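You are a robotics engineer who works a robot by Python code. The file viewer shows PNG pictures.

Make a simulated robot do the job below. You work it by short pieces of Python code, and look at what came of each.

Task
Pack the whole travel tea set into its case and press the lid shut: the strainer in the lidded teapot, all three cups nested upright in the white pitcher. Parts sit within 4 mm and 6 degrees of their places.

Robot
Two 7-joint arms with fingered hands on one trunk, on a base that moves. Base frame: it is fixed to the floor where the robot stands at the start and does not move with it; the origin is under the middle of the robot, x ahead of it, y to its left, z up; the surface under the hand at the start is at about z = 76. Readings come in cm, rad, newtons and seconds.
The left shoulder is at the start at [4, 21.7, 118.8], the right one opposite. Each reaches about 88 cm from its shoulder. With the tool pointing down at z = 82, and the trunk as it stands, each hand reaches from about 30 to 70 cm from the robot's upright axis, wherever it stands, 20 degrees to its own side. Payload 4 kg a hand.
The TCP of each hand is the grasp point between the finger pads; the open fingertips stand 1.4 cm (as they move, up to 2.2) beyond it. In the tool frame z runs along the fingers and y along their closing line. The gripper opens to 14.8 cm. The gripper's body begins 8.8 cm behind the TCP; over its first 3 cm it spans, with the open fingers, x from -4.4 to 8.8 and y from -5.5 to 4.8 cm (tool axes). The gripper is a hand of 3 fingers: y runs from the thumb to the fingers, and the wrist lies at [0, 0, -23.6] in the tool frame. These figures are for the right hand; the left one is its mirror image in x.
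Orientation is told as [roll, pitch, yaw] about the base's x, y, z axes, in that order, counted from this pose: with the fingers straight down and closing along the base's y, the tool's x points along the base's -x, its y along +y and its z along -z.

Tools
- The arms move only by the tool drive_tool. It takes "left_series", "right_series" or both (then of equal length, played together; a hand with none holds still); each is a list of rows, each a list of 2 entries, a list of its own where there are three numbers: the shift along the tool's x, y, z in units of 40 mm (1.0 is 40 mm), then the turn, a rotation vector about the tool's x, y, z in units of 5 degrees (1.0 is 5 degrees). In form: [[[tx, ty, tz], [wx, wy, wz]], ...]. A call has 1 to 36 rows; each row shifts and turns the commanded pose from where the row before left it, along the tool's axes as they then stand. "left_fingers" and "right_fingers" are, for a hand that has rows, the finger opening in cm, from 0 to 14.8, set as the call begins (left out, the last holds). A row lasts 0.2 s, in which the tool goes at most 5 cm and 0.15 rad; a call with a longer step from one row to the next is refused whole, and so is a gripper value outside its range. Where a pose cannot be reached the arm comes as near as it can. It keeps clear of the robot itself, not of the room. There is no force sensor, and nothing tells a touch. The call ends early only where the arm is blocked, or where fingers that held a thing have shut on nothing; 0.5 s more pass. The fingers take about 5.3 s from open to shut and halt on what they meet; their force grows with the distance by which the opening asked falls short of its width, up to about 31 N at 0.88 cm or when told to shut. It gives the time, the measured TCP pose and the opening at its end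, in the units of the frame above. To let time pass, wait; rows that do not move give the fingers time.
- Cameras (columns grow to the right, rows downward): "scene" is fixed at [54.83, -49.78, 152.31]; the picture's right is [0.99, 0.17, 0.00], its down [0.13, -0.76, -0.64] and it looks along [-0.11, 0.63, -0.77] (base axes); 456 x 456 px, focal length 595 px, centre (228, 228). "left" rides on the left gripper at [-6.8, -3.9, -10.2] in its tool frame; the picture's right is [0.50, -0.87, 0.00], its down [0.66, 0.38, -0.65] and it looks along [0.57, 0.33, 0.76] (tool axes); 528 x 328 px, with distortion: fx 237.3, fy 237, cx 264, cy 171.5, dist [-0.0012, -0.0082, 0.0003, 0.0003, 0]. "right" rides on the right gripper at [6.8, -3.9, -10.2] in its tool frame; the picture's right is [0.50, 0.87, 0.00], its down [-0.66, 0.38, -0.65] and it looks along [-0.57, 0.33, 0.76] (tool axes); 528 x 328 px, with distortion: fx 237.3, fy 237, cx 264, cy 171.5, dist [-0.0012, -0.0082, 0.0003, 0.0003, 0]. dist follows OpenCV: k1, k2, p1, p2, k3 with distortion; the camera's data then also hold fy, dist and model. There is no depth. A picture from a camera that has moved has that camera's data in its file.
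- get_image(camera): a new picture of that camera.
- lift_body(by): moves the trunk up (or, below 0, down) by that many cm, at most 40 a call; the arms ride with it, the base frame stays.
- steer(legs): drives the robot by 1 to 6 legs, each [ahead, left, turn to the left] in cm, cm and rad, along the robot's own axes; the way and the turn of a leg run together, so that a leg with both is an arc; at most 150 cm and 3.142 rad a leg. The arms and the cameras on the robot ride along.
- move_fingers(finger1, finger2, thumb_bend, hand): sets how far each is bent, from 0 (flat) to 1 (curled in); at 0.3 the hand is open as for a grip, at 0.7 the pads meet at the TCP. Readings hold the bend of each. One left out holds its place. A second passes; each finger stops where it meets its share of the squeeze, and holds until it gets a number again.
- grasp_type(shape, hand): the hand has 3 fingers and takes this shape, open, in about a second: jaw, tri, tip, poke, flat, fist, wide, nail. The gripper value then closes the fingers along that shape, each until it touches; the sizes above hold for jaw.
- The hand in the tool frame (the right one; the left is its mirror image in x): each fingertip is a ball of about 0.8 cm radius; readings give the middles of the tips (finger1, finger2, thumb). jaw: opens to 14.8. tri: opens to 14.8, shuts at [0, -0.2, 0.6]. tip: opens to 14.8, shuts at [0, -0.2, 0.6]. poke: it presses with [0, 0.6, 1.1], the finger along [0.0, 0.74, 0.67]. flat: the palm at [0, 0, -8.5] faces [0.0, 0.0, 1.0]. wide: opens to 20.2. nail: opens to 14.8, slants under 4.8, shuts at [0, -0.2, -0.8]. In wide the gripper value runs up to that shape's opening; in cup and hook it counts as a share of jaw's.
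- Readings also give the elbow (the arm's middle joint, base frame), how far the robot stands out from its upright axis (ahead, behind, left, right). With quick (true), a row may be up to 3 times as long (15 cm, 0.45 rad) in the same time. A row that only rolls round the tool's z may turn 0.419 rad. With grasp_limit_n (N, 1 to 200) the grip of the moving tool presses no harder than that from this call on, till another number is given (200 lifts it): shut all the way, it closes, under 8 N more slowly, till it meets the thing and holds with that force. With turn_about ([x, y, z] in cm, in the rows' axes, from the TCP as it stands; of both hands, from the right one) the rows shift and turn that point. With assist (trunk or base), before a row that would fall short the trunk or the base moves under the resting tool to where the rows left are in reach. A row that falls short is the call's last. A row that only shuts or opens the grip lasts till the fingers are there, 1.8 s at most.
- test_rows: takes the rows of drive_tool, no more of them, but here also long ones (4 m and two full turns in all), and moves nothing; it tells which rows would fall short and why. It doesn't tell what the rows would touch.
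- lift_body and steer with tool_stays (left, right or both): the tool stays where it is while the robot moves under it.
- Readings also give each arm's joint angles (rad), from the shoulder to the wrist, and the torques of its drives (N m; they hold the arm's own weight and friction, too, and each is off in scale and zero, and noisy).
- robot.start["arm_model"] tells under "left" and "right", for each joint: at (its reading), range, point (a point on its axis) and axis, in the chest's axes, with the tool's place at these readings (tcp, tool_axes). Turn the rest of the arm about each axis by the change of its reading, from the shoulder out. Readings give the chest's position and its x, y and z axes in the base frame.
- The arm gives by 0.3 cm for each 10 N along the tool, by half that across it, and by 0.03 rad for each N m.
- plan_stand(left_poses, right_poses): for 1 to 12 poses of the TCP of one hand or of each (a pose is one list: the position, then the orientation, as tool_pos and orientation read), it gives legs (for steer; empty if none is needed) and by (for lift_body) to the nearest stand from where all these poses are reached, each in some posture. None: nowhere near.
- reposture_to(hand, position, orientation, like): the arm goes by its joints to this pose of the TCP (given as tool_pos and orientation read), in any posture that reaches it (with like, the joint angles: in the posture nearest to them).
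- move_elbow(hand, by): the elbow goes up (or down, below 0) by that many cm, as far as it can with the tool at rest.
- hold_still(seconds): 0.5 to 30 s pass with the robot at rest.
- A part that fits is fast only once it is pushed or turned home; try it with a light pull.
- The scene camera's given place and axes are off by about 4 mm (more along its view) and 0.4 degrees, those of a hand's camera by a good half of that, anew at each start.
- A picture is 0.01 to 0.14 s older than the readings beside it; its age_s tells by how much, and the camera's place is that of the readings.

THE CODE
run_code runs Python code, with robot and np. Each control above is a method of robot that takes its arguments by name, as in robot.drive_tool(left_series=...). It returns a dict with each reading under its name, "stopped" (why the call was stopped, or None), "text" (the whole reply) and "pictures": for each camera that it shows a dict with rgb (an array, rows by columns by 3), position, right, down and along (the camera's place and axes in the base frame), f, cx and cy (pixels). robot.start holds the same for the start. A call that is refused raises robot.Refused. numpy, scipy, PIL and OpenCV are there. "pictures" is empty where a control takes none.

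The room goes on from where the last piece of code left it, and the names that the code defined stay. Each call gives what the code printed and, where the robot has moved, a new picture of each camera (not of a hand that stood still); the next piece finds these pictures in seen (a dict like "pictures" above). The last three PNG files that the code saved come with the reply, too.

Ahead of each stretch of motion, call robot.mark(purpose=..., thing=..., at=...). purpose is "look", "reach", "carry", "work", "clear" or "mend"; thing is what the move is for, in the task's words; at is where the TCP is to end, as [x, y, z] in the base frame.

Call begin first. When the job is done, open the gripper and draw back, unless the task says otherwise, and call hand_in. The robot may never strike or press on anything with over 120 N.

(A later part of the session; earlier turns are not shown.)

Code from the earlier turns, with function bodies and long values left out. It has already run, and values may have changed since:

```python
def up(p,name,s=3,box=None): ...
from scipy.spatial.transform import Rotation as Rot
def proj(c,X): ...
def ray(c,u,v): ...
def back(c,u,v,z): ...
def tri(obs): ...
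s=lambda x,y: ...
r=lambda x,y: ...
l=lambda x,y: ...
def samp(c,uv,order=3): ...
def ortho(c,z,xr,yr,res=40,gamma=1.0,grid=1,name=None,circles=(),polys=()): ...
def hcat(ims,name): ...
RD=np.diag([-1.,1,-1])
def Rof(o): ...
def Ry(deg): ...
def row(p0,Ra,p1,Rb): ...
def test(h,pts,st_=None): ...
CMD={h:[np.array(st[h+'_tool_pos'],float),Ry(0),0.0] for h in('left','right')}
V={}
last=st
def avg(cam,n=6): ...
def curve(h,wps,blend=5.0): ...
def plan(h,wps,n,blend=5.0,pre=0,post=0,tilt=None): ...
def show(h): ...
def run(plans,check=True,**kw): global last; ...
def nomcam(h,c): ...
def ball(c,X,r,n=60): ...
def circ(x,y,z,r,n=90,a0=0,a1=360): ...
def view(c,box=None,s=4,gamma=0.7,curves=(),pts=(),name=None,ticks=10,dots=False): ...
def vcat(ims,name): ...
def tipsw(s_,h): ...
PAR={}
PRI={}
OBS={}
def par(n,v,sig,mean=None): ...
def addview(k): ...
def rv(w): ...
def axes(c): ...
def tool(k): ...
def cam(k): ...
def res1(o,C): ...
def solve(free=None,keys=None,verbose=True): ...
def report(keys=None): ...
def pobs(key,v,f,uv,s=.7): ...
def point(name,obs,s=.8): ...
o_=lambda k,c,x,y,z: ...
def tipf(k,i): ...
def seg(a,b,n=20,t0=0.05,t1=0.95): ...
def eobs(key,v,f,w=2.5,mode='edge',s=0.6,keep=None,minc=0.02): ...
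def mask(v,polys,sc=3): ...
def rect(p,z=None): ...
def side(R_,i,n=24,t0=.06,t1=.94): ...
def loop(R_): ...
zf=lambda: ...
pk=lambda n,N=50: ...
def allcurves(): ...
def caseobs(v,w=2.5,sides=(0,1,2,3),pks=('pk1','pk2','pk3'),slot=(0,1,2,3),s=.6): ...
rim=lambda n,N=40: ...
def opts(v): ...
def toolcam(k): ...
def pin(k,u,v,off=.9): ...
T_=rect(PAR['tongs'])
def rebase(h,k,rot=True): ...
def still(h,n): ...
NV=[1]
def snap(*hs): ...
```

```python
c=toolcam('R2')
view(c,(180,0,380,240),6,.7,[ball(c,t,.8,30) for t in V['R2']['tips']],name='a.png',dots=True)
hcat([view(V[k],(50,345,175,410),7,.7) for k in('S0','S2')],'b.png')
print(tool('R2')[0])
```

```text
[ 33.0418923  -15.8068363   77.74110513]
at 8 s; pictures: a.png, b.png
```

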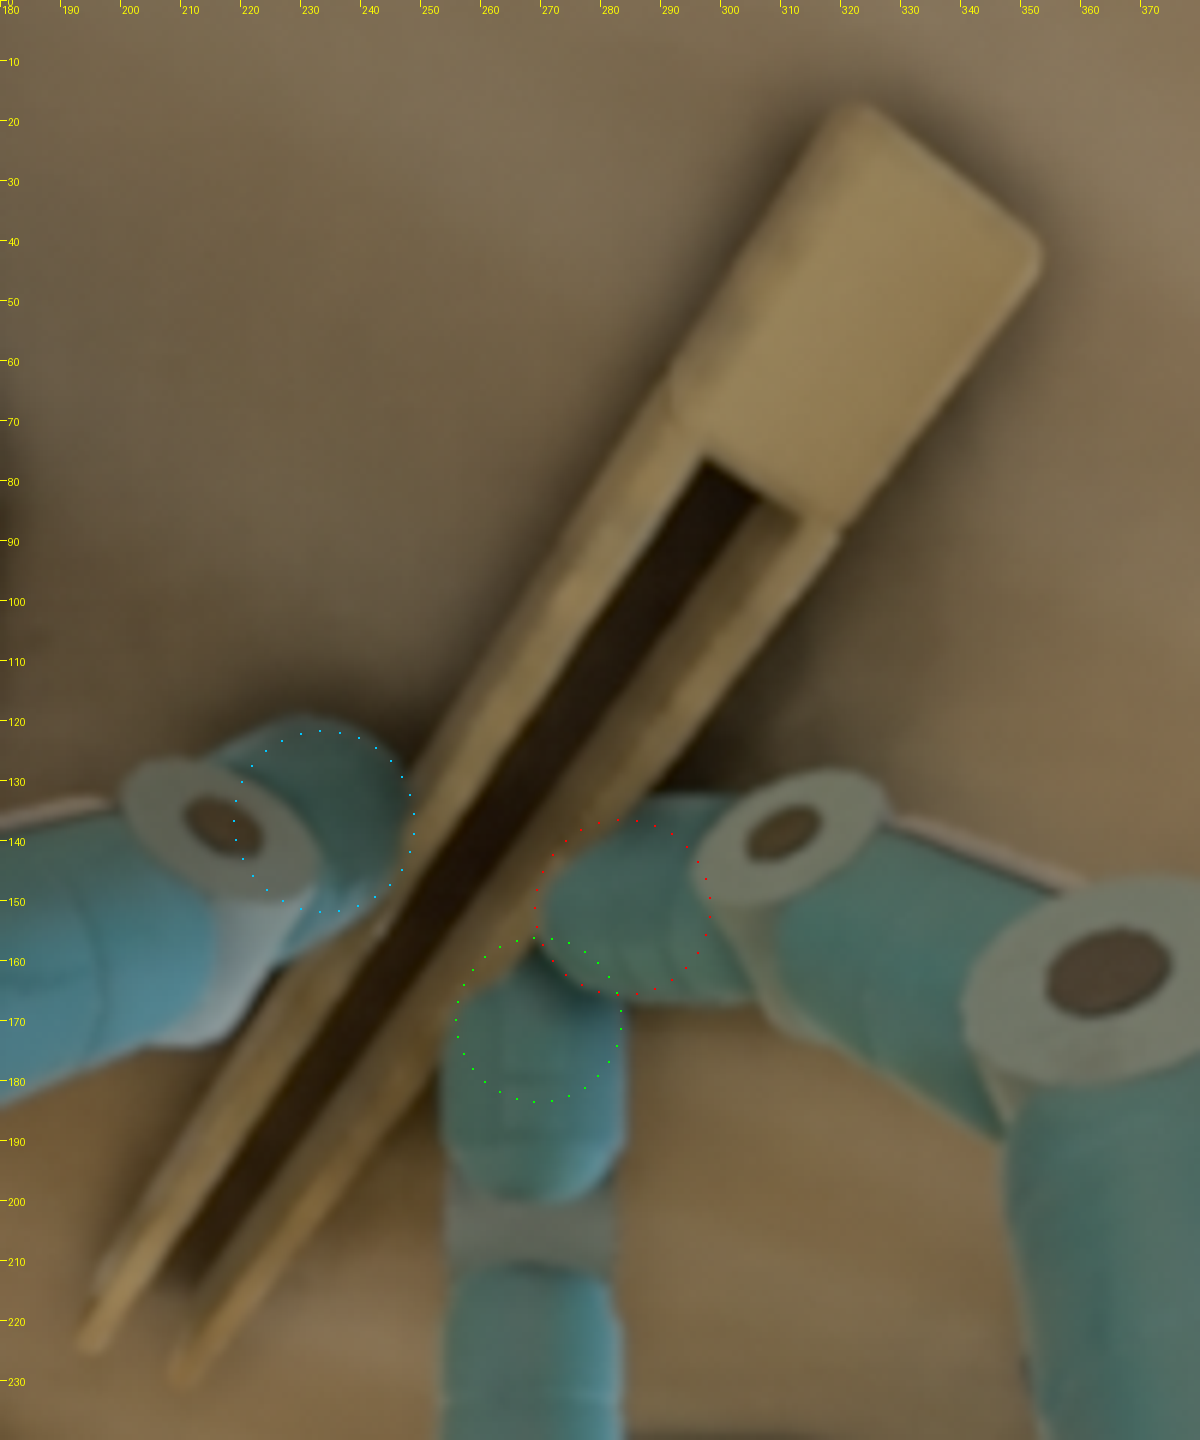

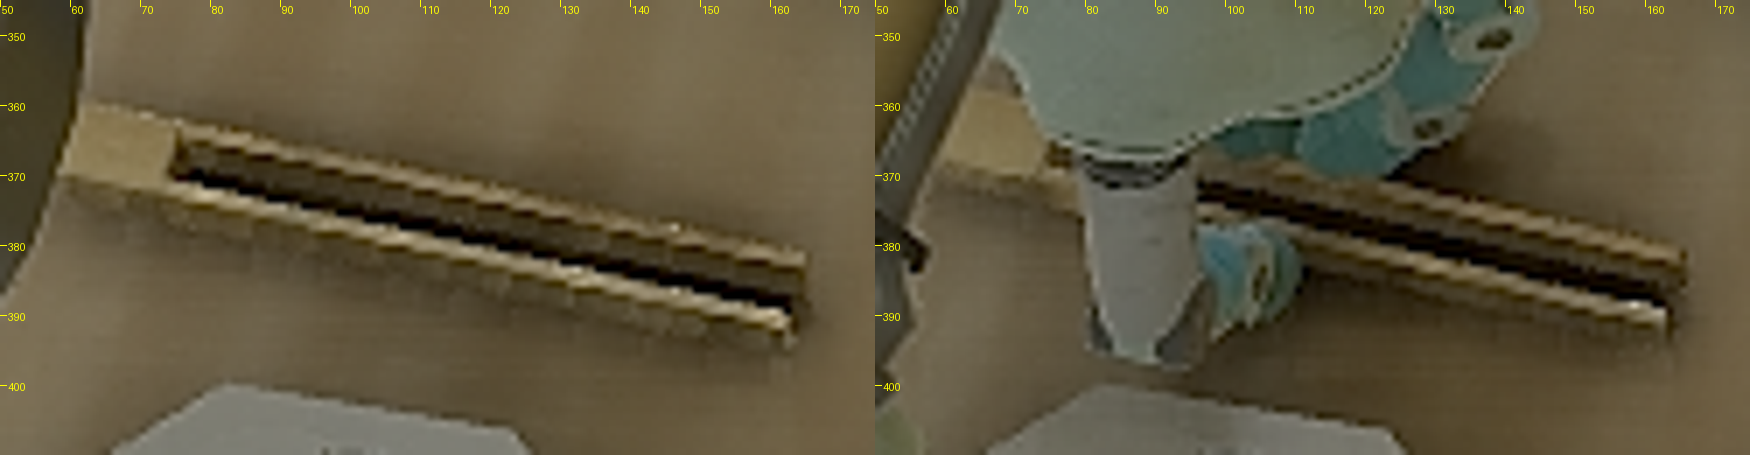

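```python
robot.mark(purpose='carry',thing='tongs',at=[26.97,6.4,80.8])
run({'right':plan('right',[(33.1,-15.6,86,-3),(27.4,6.0,86,87.2),(26.97,6.4,82.0,87.3)],20,[5,3])})
snap('right')
view(cam('R3'),None,3,.7,allcurves()[:5],name='a.png',ticks=20,dots=True)
view(cam('S3'),(40,130,240,330),6,.6,allcurves()[:5],name='b.png',dots=True)
print(tool('R3')[0])
```

```text
right cmd [26.97  6.4  82.  ] 87.3 read [26.68, 6.43, 81.88] [ 0.29  0.   87.38] w 1.71 [[0.82, 0.68, 0.41], [-0.92, 0.66, 0.34], [-0.04, -1.97, 0.65]] q [1.367, -0.019, -1.861, 2.098, -2.421, 1.721, 1.689] tq [14.89, -1.08, 6.6, 2.11, -0.03, 0.01, -0.12]
t 12.9 stopped None chest [0.42, 0.28, 118.68]
views 3
[26.68703047  6.34303876 81.99718369]
at 13 s; pictures: scene, right, a.png, b.png
```

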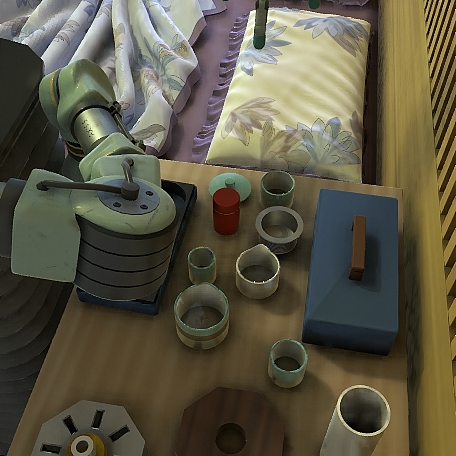

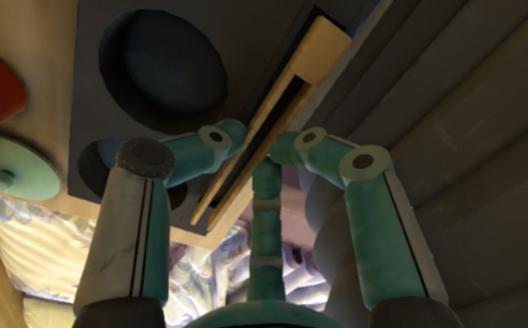

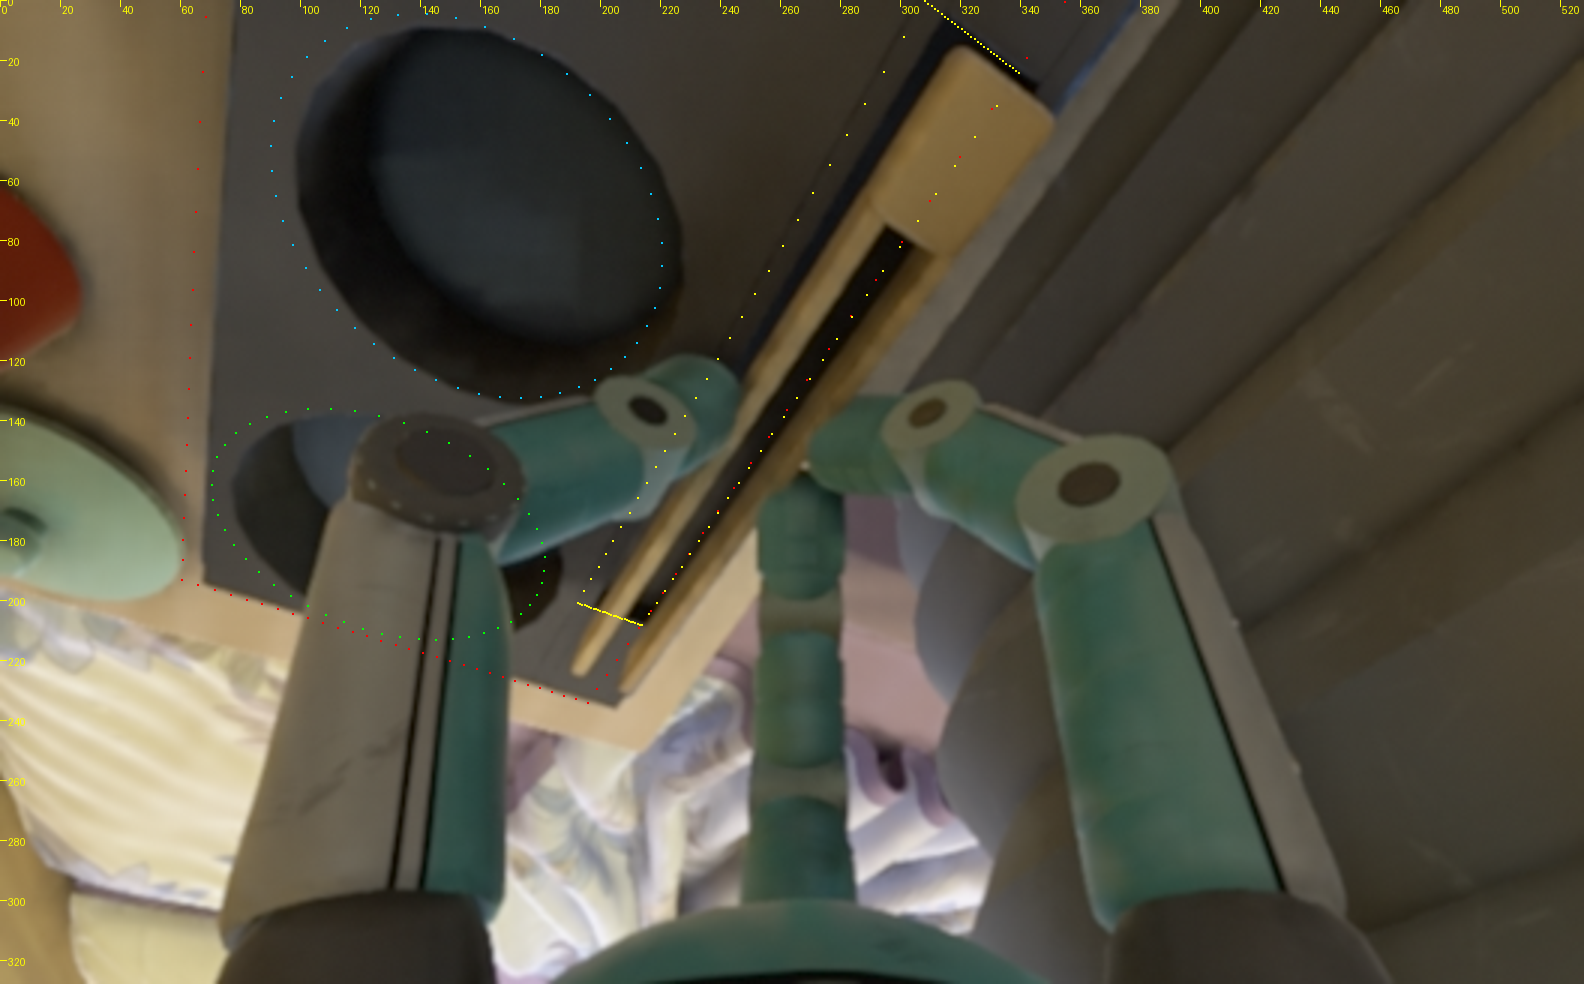

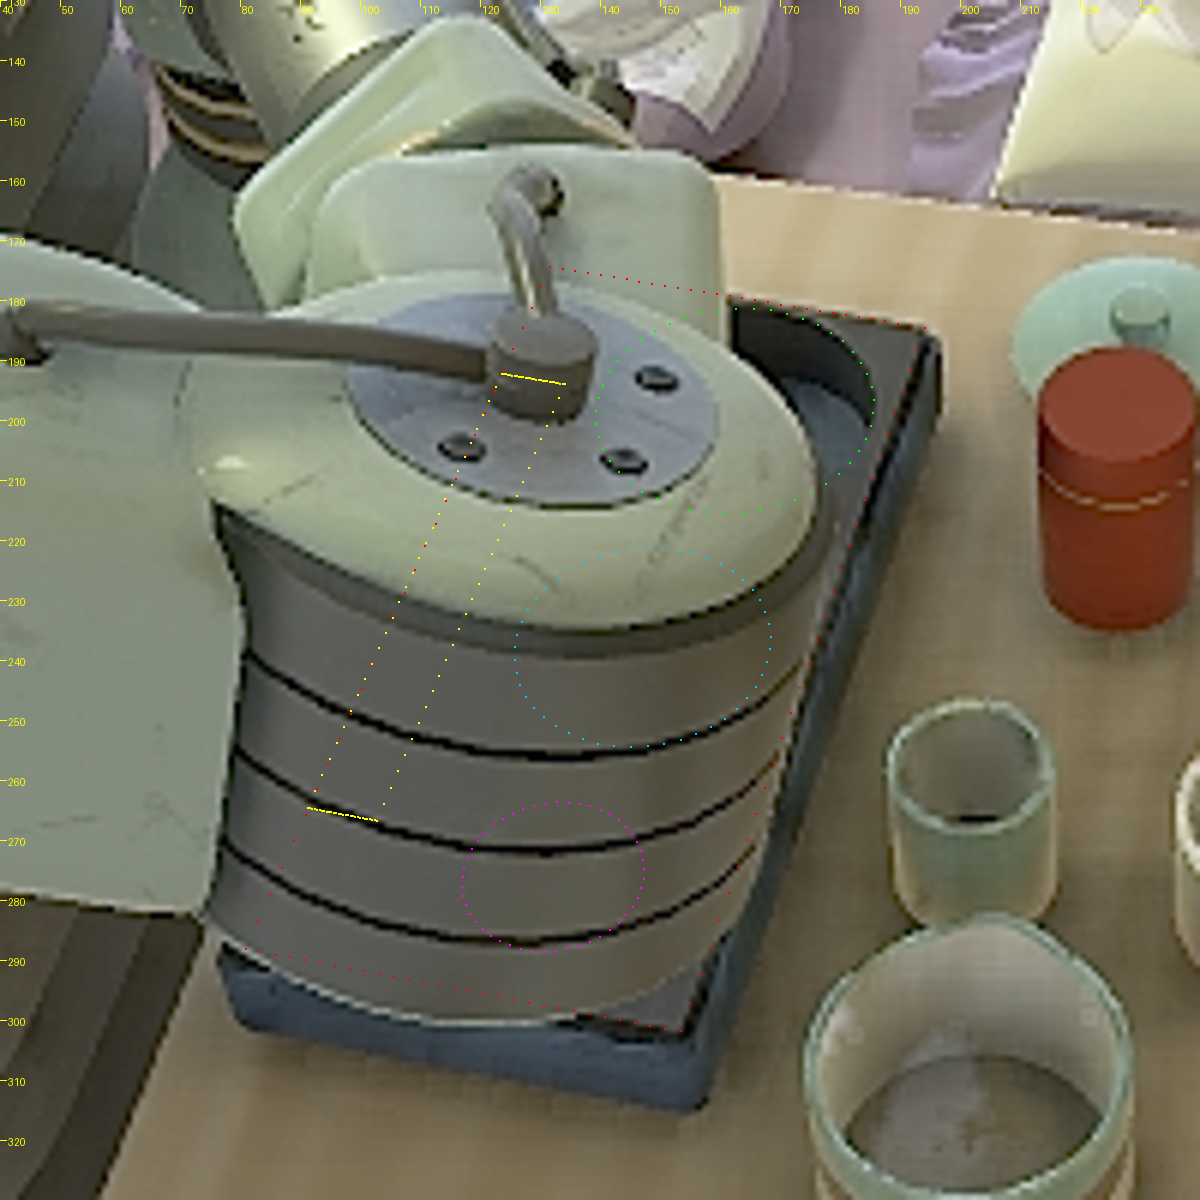

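```python
VS=np.array([.15]*3+[.003]*3)
def addview(k):
    if V[k]['cam']!='scene': par('v_'+k,[0]*6,VS)
for n in PAR:
    if n.startswith('v_'): PRI[n]=(np.zeros(6),VS)
mask('R3',[[(215,984),(325,510),(360,415),(590,390),(680,350),(745,385),(950,40),(1060,120),(880,390),(975,380),(1170,450),(1390,984),(1090,984),(1035,575),(900,500),(850,500),(855,984),(735,984),(755,520),(630,700),(565,675),(640,520),(510,565),(510,984)]])
PAR['v_R3'][:3]=[.38,-.03,0]
PAR['foam'][0]-=.16;PAR['foam'][3]+=.16
for k in [k for k in OBS if k.startswith('foam2') or k.startswith('p_fc') or k.startswith('p_tg')]: del OBS[k]
for k in ('p_fc','p_tg1','p_tg2','p_tg3'): del PAR[k]
def reg(v,ws=(5,3,2),**kw):
    for w in ws:
        caseobs(v,w,**kw); solve(['v_'+v],[k for k in OBS if k.endswith(':'+v)],False)
    print(v,'tool',tool(v)[0].round(2),np.degrees(Rot.from_matrix(tool(v)[1]@RD).as_euler('xyz')).round(2)); report([k for k in OBS if k.endswith(':'+v)])
reg('R3',sides=(0,1),slot=(0,),pks=('pk1','pk2'),s=1.)
caseobs('R3',2.5,sides=(0,1,2),slot=(0,3),pks=('pk1','pk2'),s=1.)
caseobs('S1',1.5,sides=(0,1,2,3));caseobs('R0',2,sides=(0,1),slot=(1,2));caseobs('L0',2,sides=(0,1,2,3),slot=(0,1,2));caseobs('R1',2.5)
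solve();report([k for k in OBS if k.startswith('foam') or k.endswith('R3')])
for k in('R0','R1','R3'): print(k,tool(k)[0].round(2),V[k]['cp'].round(2),V[k]['tp'],np.degrees(Rot.from_matrix(tool(k)[1]@RD).as_euler('xyz')).round(2))
p,R=tool('R3'); zt=p[2]-.5
hcat([ortho(cam('R3'),zf(),(24,31),(-2,20),55,.6,polys=[rect(np.r_[PAR['slot'],0]),rect(PAR['foam'])]),ortho(cam('R3'),zt,(24,31),(-2,20),55,.6,polys=[rect(np.r_[PAR['slot'],0])]),ortho(cam('R3'),zf(),(29,39),(-2,20),55,.6,polys=[rect(PAR['foam'])],circles=[PAR['pk1'],PAR['pk2']])],'a.png')
view(cam('R3'),(170,0,380,250),6,.7,name='b.png');
```

```text
R3 tool [27.06  6.37 82.02] [ 0.36 -0.07 87.3 ]
pk1:R3 -0.09/0.29; pk2:R3 0.11/0.20; foam0:R3 0.21/0.21; foam1:R3 -0.19/0.19; slot0:R3 0.08/0.12
m_scene [-0.0315 -0.3671  0.5878 -0.0025  0.0072 -0.0015] +- [0.21  0.199 0.266 0.002 0.002 0.002]
m_left [-0.0238 -0.1234 -0.2299  0.0012  0.002  -0.0012] +- [0.146 0.14  0.145 0.003 0.003 0.003]
b_left [ 0.0216 -0.0355  0.0128 -0.0002 -0.      0.0005] +- [0.091 0.094 0.092 0.002 0.002 0.002]
m_right [-0.0623 -0.0054 -0.0498  0.0021  0.0023 -0.0005] +- [0.041 0.041 0.072 0.002 0.002 0.002]
b_right [-0.0291  0.0132 -0.0222  0.0006  0.0007  0.0009] +- [0.088 0.091 0.091 0.002 0.002 0.002]
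v_R0 [-0.2056  0.0067 -0.0468  0.0003  0.0014  0.0006] +- [0.091 0.093 0.094 0.002 0.002 0.002]
v_L0 [ 0.049  -0.0411  0.005  -0.0005 -0.0002  0.0002] +- [0.11  0.113 0.12  0.003 0.003 0.002]
v_R1 [-0.0734  0.02   -0.0089  0.0004  0.0001  0.0025] +- [0.093 0.094 0.092 0.002 0.002 0.002]
v_L1 [-0.0003 -0.0389  0.0239  0.      0.0002  0.0008] +- [0.108 0.116 0.115 0.003 0.003 0.002]
tab [76.] +- [0.5]
foam [31.86  6.84 -2.66  5.72 11.9  79.32] +- [0.11 0.12 0.18 0.03 0.05 0.14]
pk1 [33.57 14.56  3.81] +- [0.11 0.13 0.02]
pk2 [33.16  6.02  3.32] +- [0.11 0.12 0.01]
pk3 [32.8  -1.44  2.24] +- [0.11 0.11 0.01]
slot [27.45  7.08 -2.66  0.92  7.61] +- [0.11 0.12 0.18 0.01 0.03]
tongs [ 33.72 -16.35 -92.97   0.76   7.46  77.17] +- [0.12 0.13 0.23 0.02 0.04 0.17]
cA [42.56  2.48 80.98  1.93] +- [0.11 0.12 0.14 0.02]
cB [ 56.91 -11.26  80.83   2.32] +- [0.13 0.13 0.15 0.02]
cC [51.92 20.09 80.62  2.75] +- [0.13 0.22 0.23 0.03]
pit [50.97  2.86 80.41  3.12] +- [0.12 0.12 0.14 0.02]
pot [44.25 -6.29 81.62  3.62] +- [0.11 0.12 0.14 0.02]
strn [53.23 11.47 80.24  3.83] +- [0.12 0.17 0.19 0.03]
cad [44.49 13.02 83.22  2.02] +- [0.12 0.22 0.24 0.03]
v_R2 [ 0.  0. -0.  0.  0. -0.] +- [0.15  0.15  0.15  0.003 0.003 0.003]
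v_R3 [ 0.2137  0.003   0.0057  0.0007  0.0001 -0.0012] +- [0.094 0.093 0.1   0.003 0.003 0.002]
foam1:S1 0.07/0.12; foam1:R0 -0.03/0.08; foam0:R1 -0.12/0.30; foam1:R1 -0.43/0.43; foam3:R1 0.08/0.08; foam3:L0 -0.12/0.12; pk1:R3 -0.01/0.17; pk2:R3 0.13/0.25; foam0:R3 -0.06/0.08; foam1:R3 -0.20/0.20; slot0:R3 0.04/0.12; slot3:R3 -0.11/0.11; foam0:S1 0.01/0.09; foam3:S1 -0.05/0.05; foam0:R0 0.08/0.08; foam0:L0 0.00/0.05; foam1:L0 0.13/0.13; foam2:L0 -0.02/0.04
R0 [ 44.19  -9.51 105.17] [ 44.28  -9.6  105.17] [ 44.14  -9.67 105.1 ] [ 0.15  0.18 -0.11]
R1 [ 32.63 -16.18  85.2 ] [ 32.8 -16.3  85. ] [ 32.56 -16.36  85.13] [-0.1   0.1  -3.13]
R3 [26.97  6.35 82.01] [26.97  6.4  82.  ] [26.68  6.43 81.88] [ 0.37 -0.04 87.38]
at 13 s; pictures: a.png, b.png
```

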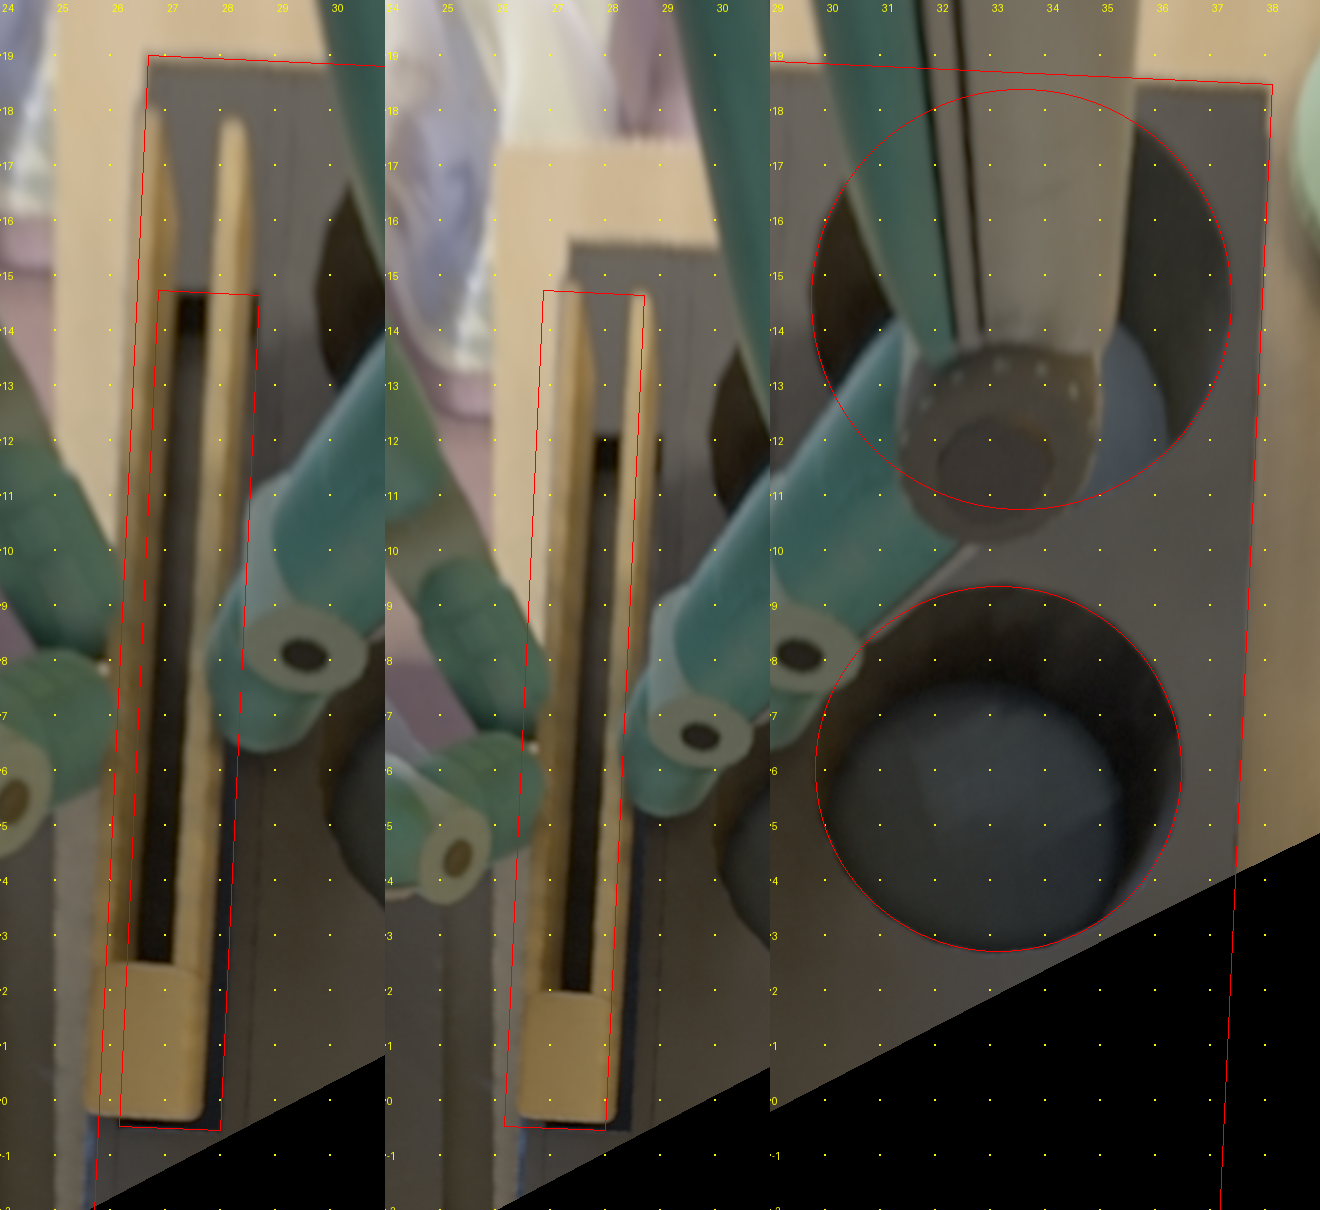

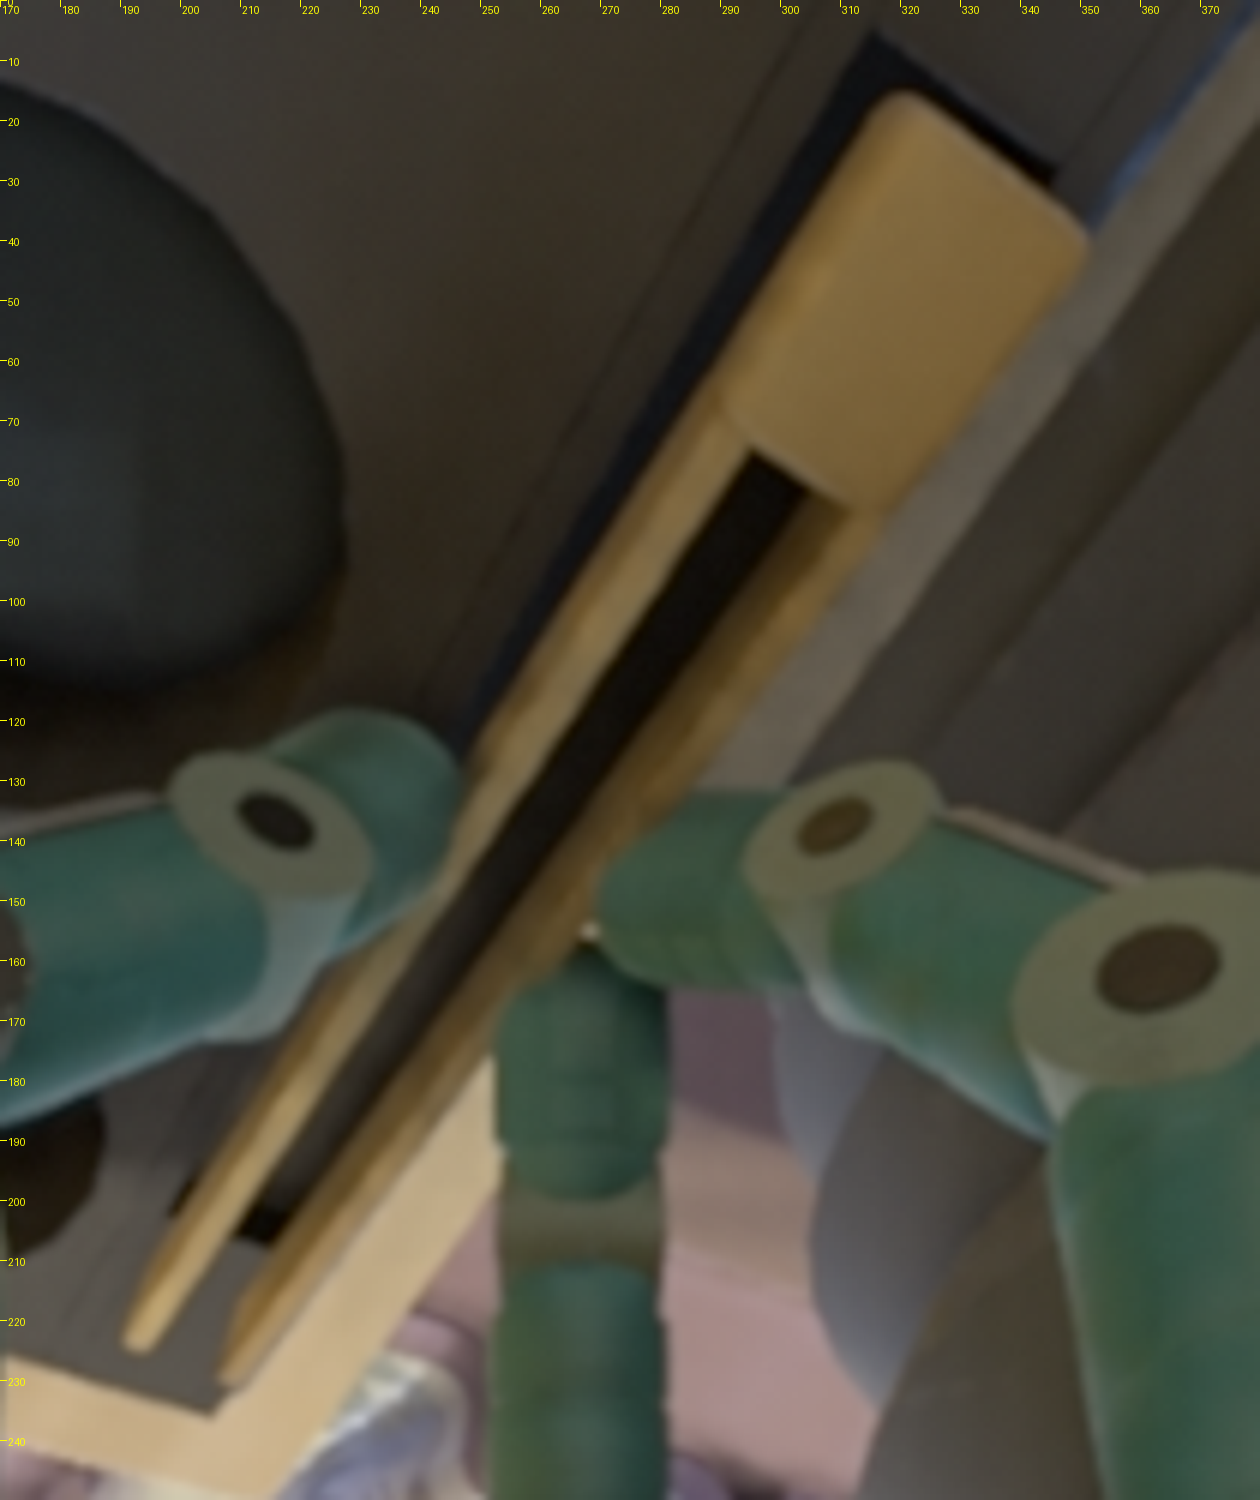

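```python
rebase('right','R3')
robot.mark(purpose='carry',thing='tongs',at=[26.8,6.3,80.75])
y_=CMD['right'][2]+.55
run({'right':plan('right',[(26.8,6.3,81.5,y_),(26.8,6.3,80.75,y_)],5,.3)})
snap('right');V['R4']['mask']=V['R3']['mask']
def seed(k):
    PAR['v_'+k][:]=0; PAR['v_'+k][:3]=V[k]['cp']-tool(k)[0]
seed('R4');reg('R4',sides=(0,1),slot=(),pks=('pk1','pk2'),s=1.)
p,R=tool('R4')
hcat([ortho(cam('R4'),z,(24,31),(-2,18),55,.6,polys=[rect(np.r_[PAR['slot'],0])]) for z in(zf(),p[2]-.4)]+[view(cam('R4'),(170,0,380,250),4.4,.6)],'a.png')
```

```text
rebase right [ 0.   -0.05  0.01] [0.06 0.37 0.08]
right cmd [26.8   6.3  80.75] 87.9 read [26.58, 6.18, 80.93] [ 0.29  0.11 87.83] w 1.74 [[0.82, 0.68, 0.41], [-0.92, 0.66, 0.34], [0.05, -1.93, 0.6]] q [1.349, -0.019, -1.881, 2.089, -2.44, 1.709, 1.686] tq [14.33, -1.21, 5.16, 1.93, -0.17, 0.1, 0.04]
t 14.2 stopped None chest [0.37, 0.27, 118.69]
views 4
R4 tool [26.88  6.24 81.01] [ 0.31 -0.05 87.77]
pk1:R4 -0.00/0.15; pk2:R4 0.16/0.21; foam0:R4 -0.30/0.30; foam1:R4 -0.14/0.14
at 14 s; pictures: scene, right, a.png
```

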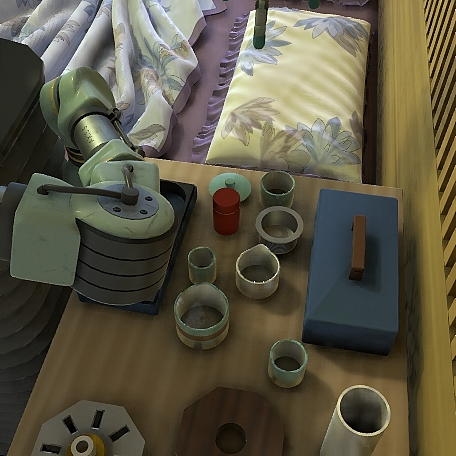

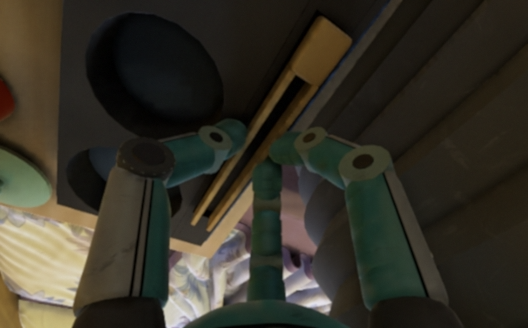

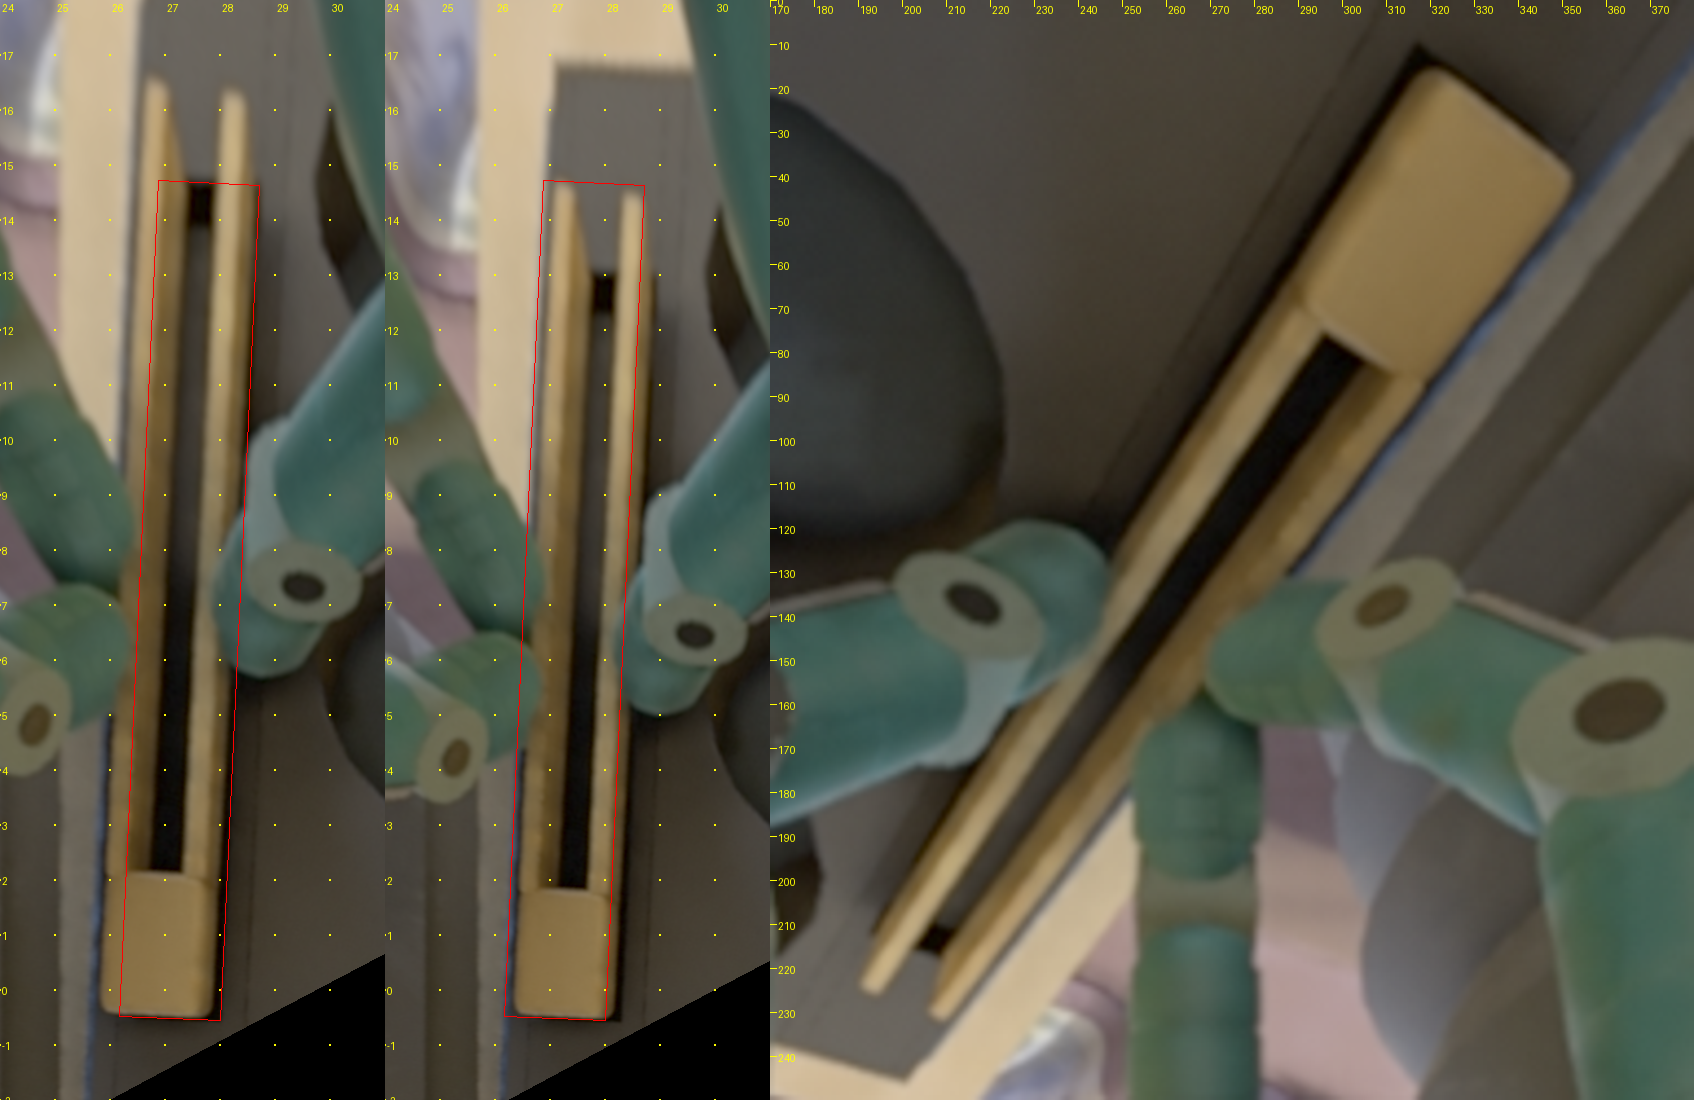

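```python
y_=CMD['right'][2]+.2
run({'right':plan('right',[(26.78,6.3,80.55,y_)],2,.3)})
snap('right');V['R5']['mask']=V['R3']['mask']
seed('R5');PAR['v_R5'][2]+=.2;reg('R5',sides=(0,1),slot=(),pks=('pk1','pk2'),s=1.)
p,R=tool('R5')
hcat([ortho(cam('R5'),z,(24,31),(-2,18),55,.6,polys=[rect(np.r_[PAR['slot'],0])]) for z in(zf(),p[2]-.4)]+[view(cam('R5'),(170,0,380,250),4.4,.6)],'a.png')
```

```text
right cmd [26.78  6.3  80.55] 88.1 read [26.62, 6.17, 80.88] [-0.11 -0.11 88.01] w 1.76 [[0.82, 0.68, 0.41], [-0.92, 0.66, 0.34], [0.03, -1.88, 0.6]] q [1.351, -0.019, -1.885, 2.091, -2.447, 1.709, 1.686] tq [13.47, -1.3, 4.25, 2.08, -0.23, -0.26, -0.05]
t 14.8 stopped None chest [0.41, 0.17, 118.59]
views 5
R5 tool [26.92  6.22 80.95] [-0.12 -0.17 88.06]
pk1:R5 0.01/0.11; pk2:R5 0.11/0.30; foam0:R5 -0.29/0.29; foam1:R5 -0.18/0.18
at 15 s; pictures: scene, a.png
```

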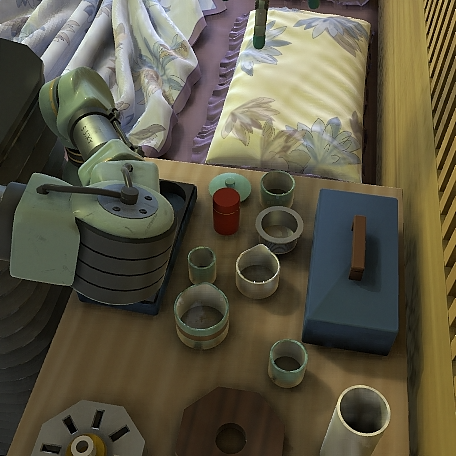

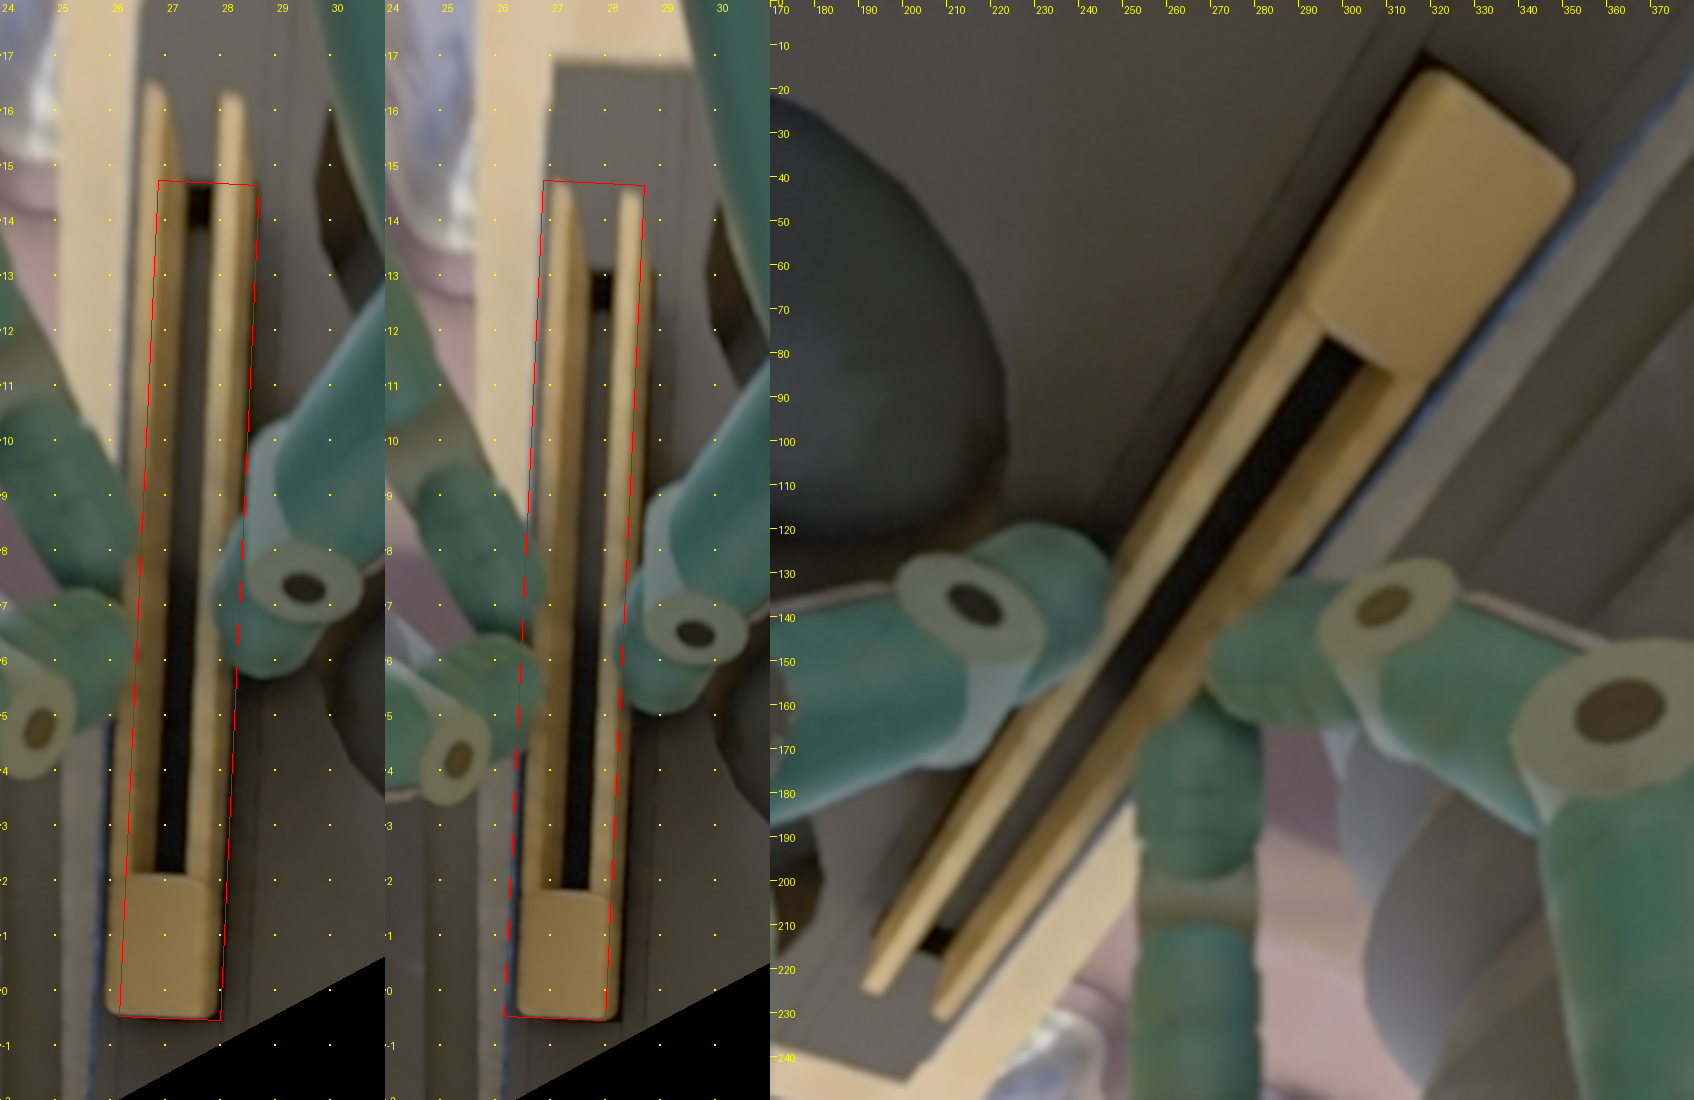

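```python
robot.mark(purpose='clear',thing='tongs',at=[26.75,6.35,80.9])
run({'right':plan('right',[(26.75,6.35,80.9,y_)],1,.3,post=3)},right_fingers=3.4)
snap('right');V['R6']['mask']=V['R3']['mask']|V['R1']['mask']
seed('R6');reg('R6',sides=(0,1),slot=(),pks=('pk1','pk2'),s=1.)
p,R=tool('R6')
hcat([ortho(cam('R6'),z,(24,31),(-2,18),55,.6,polys=[rect(np.r_[PAR['slot'],0])]) for z in(zf(),zf()+.6)]+[view(cam('R6'),(170,0,380,250),4.4,.6)],'a.png')
```

```text
right cmd [26.75  6.35 80.9 ] 88.1 read [26.55, 6.3, 80.89] [ 0.06  0.06 88.35] w 3.91 [[2.07, 1.28, 0.52], [-2.16, 1.34, 0.62], [0.04, -3.1, 0.61]] q [1.349, -0.021, -1.887, 2.091, -2.443, 1.707, 1.684] tq [15.28, -1.6, 6.03, 2.03, -0.09, 0.01, 0.11]
t 16.1 stopped None chest [0.47, 0.17, 118.58]
views 6
R6 tool [26.79  6.27 80.91] [ 0.09  0.   88.22]
pk1:R6 0.01/0.19; pk2:R6 0.19/0.22; foam0:R6 -0.29/0.29; foam1:R6 -0.19/0.19
at 16 s; pictures: scene, right, a.png
```

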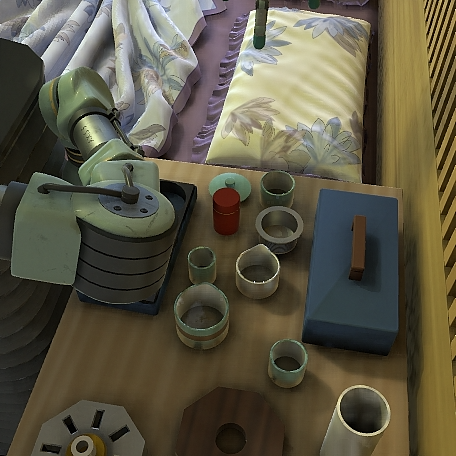

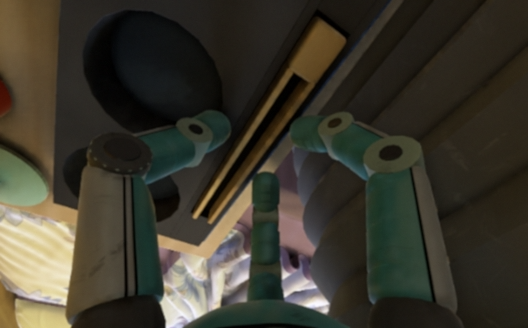

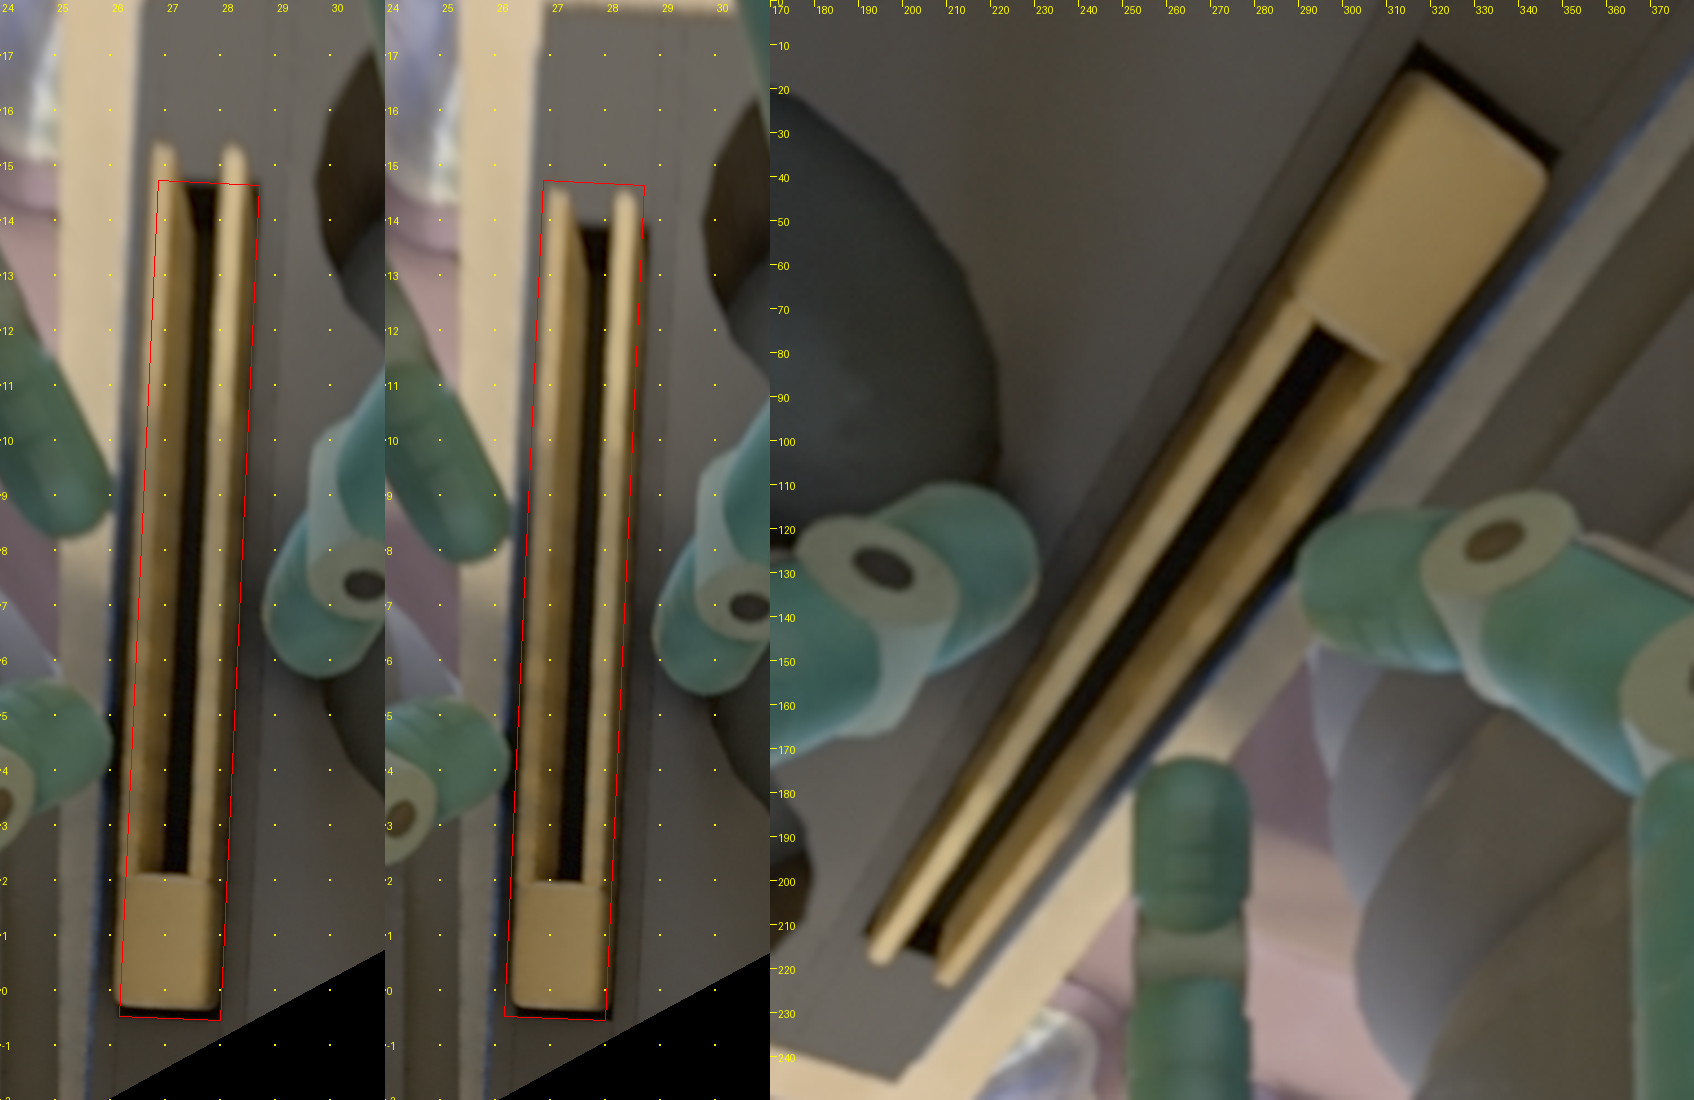

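```python
print(test('right',[(26.75,6.35,87,88),(44.25,-6.29,87,110),(44.25,-6.29,80.9,110),(44.25,-6.29,89,110),(33.57,14.56,89,107),(33.57,14.56,81.3,107)],last))
robot.mark(purpose='reach',thing='teapot',at=[44.25,-6.29,80.9])
run({'right':plan('right',[(27.2,6.1,87,88),(44.25,-6.29,87,110),(44.25,-6.29,80.9,110)],17,[4,3])},right_fingers=9.2)
snap('right');seed('R7')
view(cam('R7'),None,3,.7,allcurves()[:5]+allcurves()[6:],name='a.png',ticks=20,dots=True);
```

```text
every row is in reach
right fingertips at the last pose, as now bent (base frame): [[33.1, 12.2, 80.7], [31.8, 16.1, 80.7], [36.6, 15.4, 80.7]]
right cmd [44.25 -6.29 80.9 ] 110.0 read [44.12, -6.39, 80.77] [  0.     0.11 109.72] w 9.12 [[4.66, 2.68, 0.6], [-4.78, 2.69, 0.58], [0.01, -5.4, 0.52]] q [1.48, 0.37, -1.918, 1.822, -2.18, 1.456, 0.738] tq [18.53, 0.16, 7.23, 0.93, -0.1, -0.03, -0.07]
t 20.2 stopped None chest [0.47, 0.1, 118.68]
views 7
at 20 s; pictures: scene, right, a.png
```

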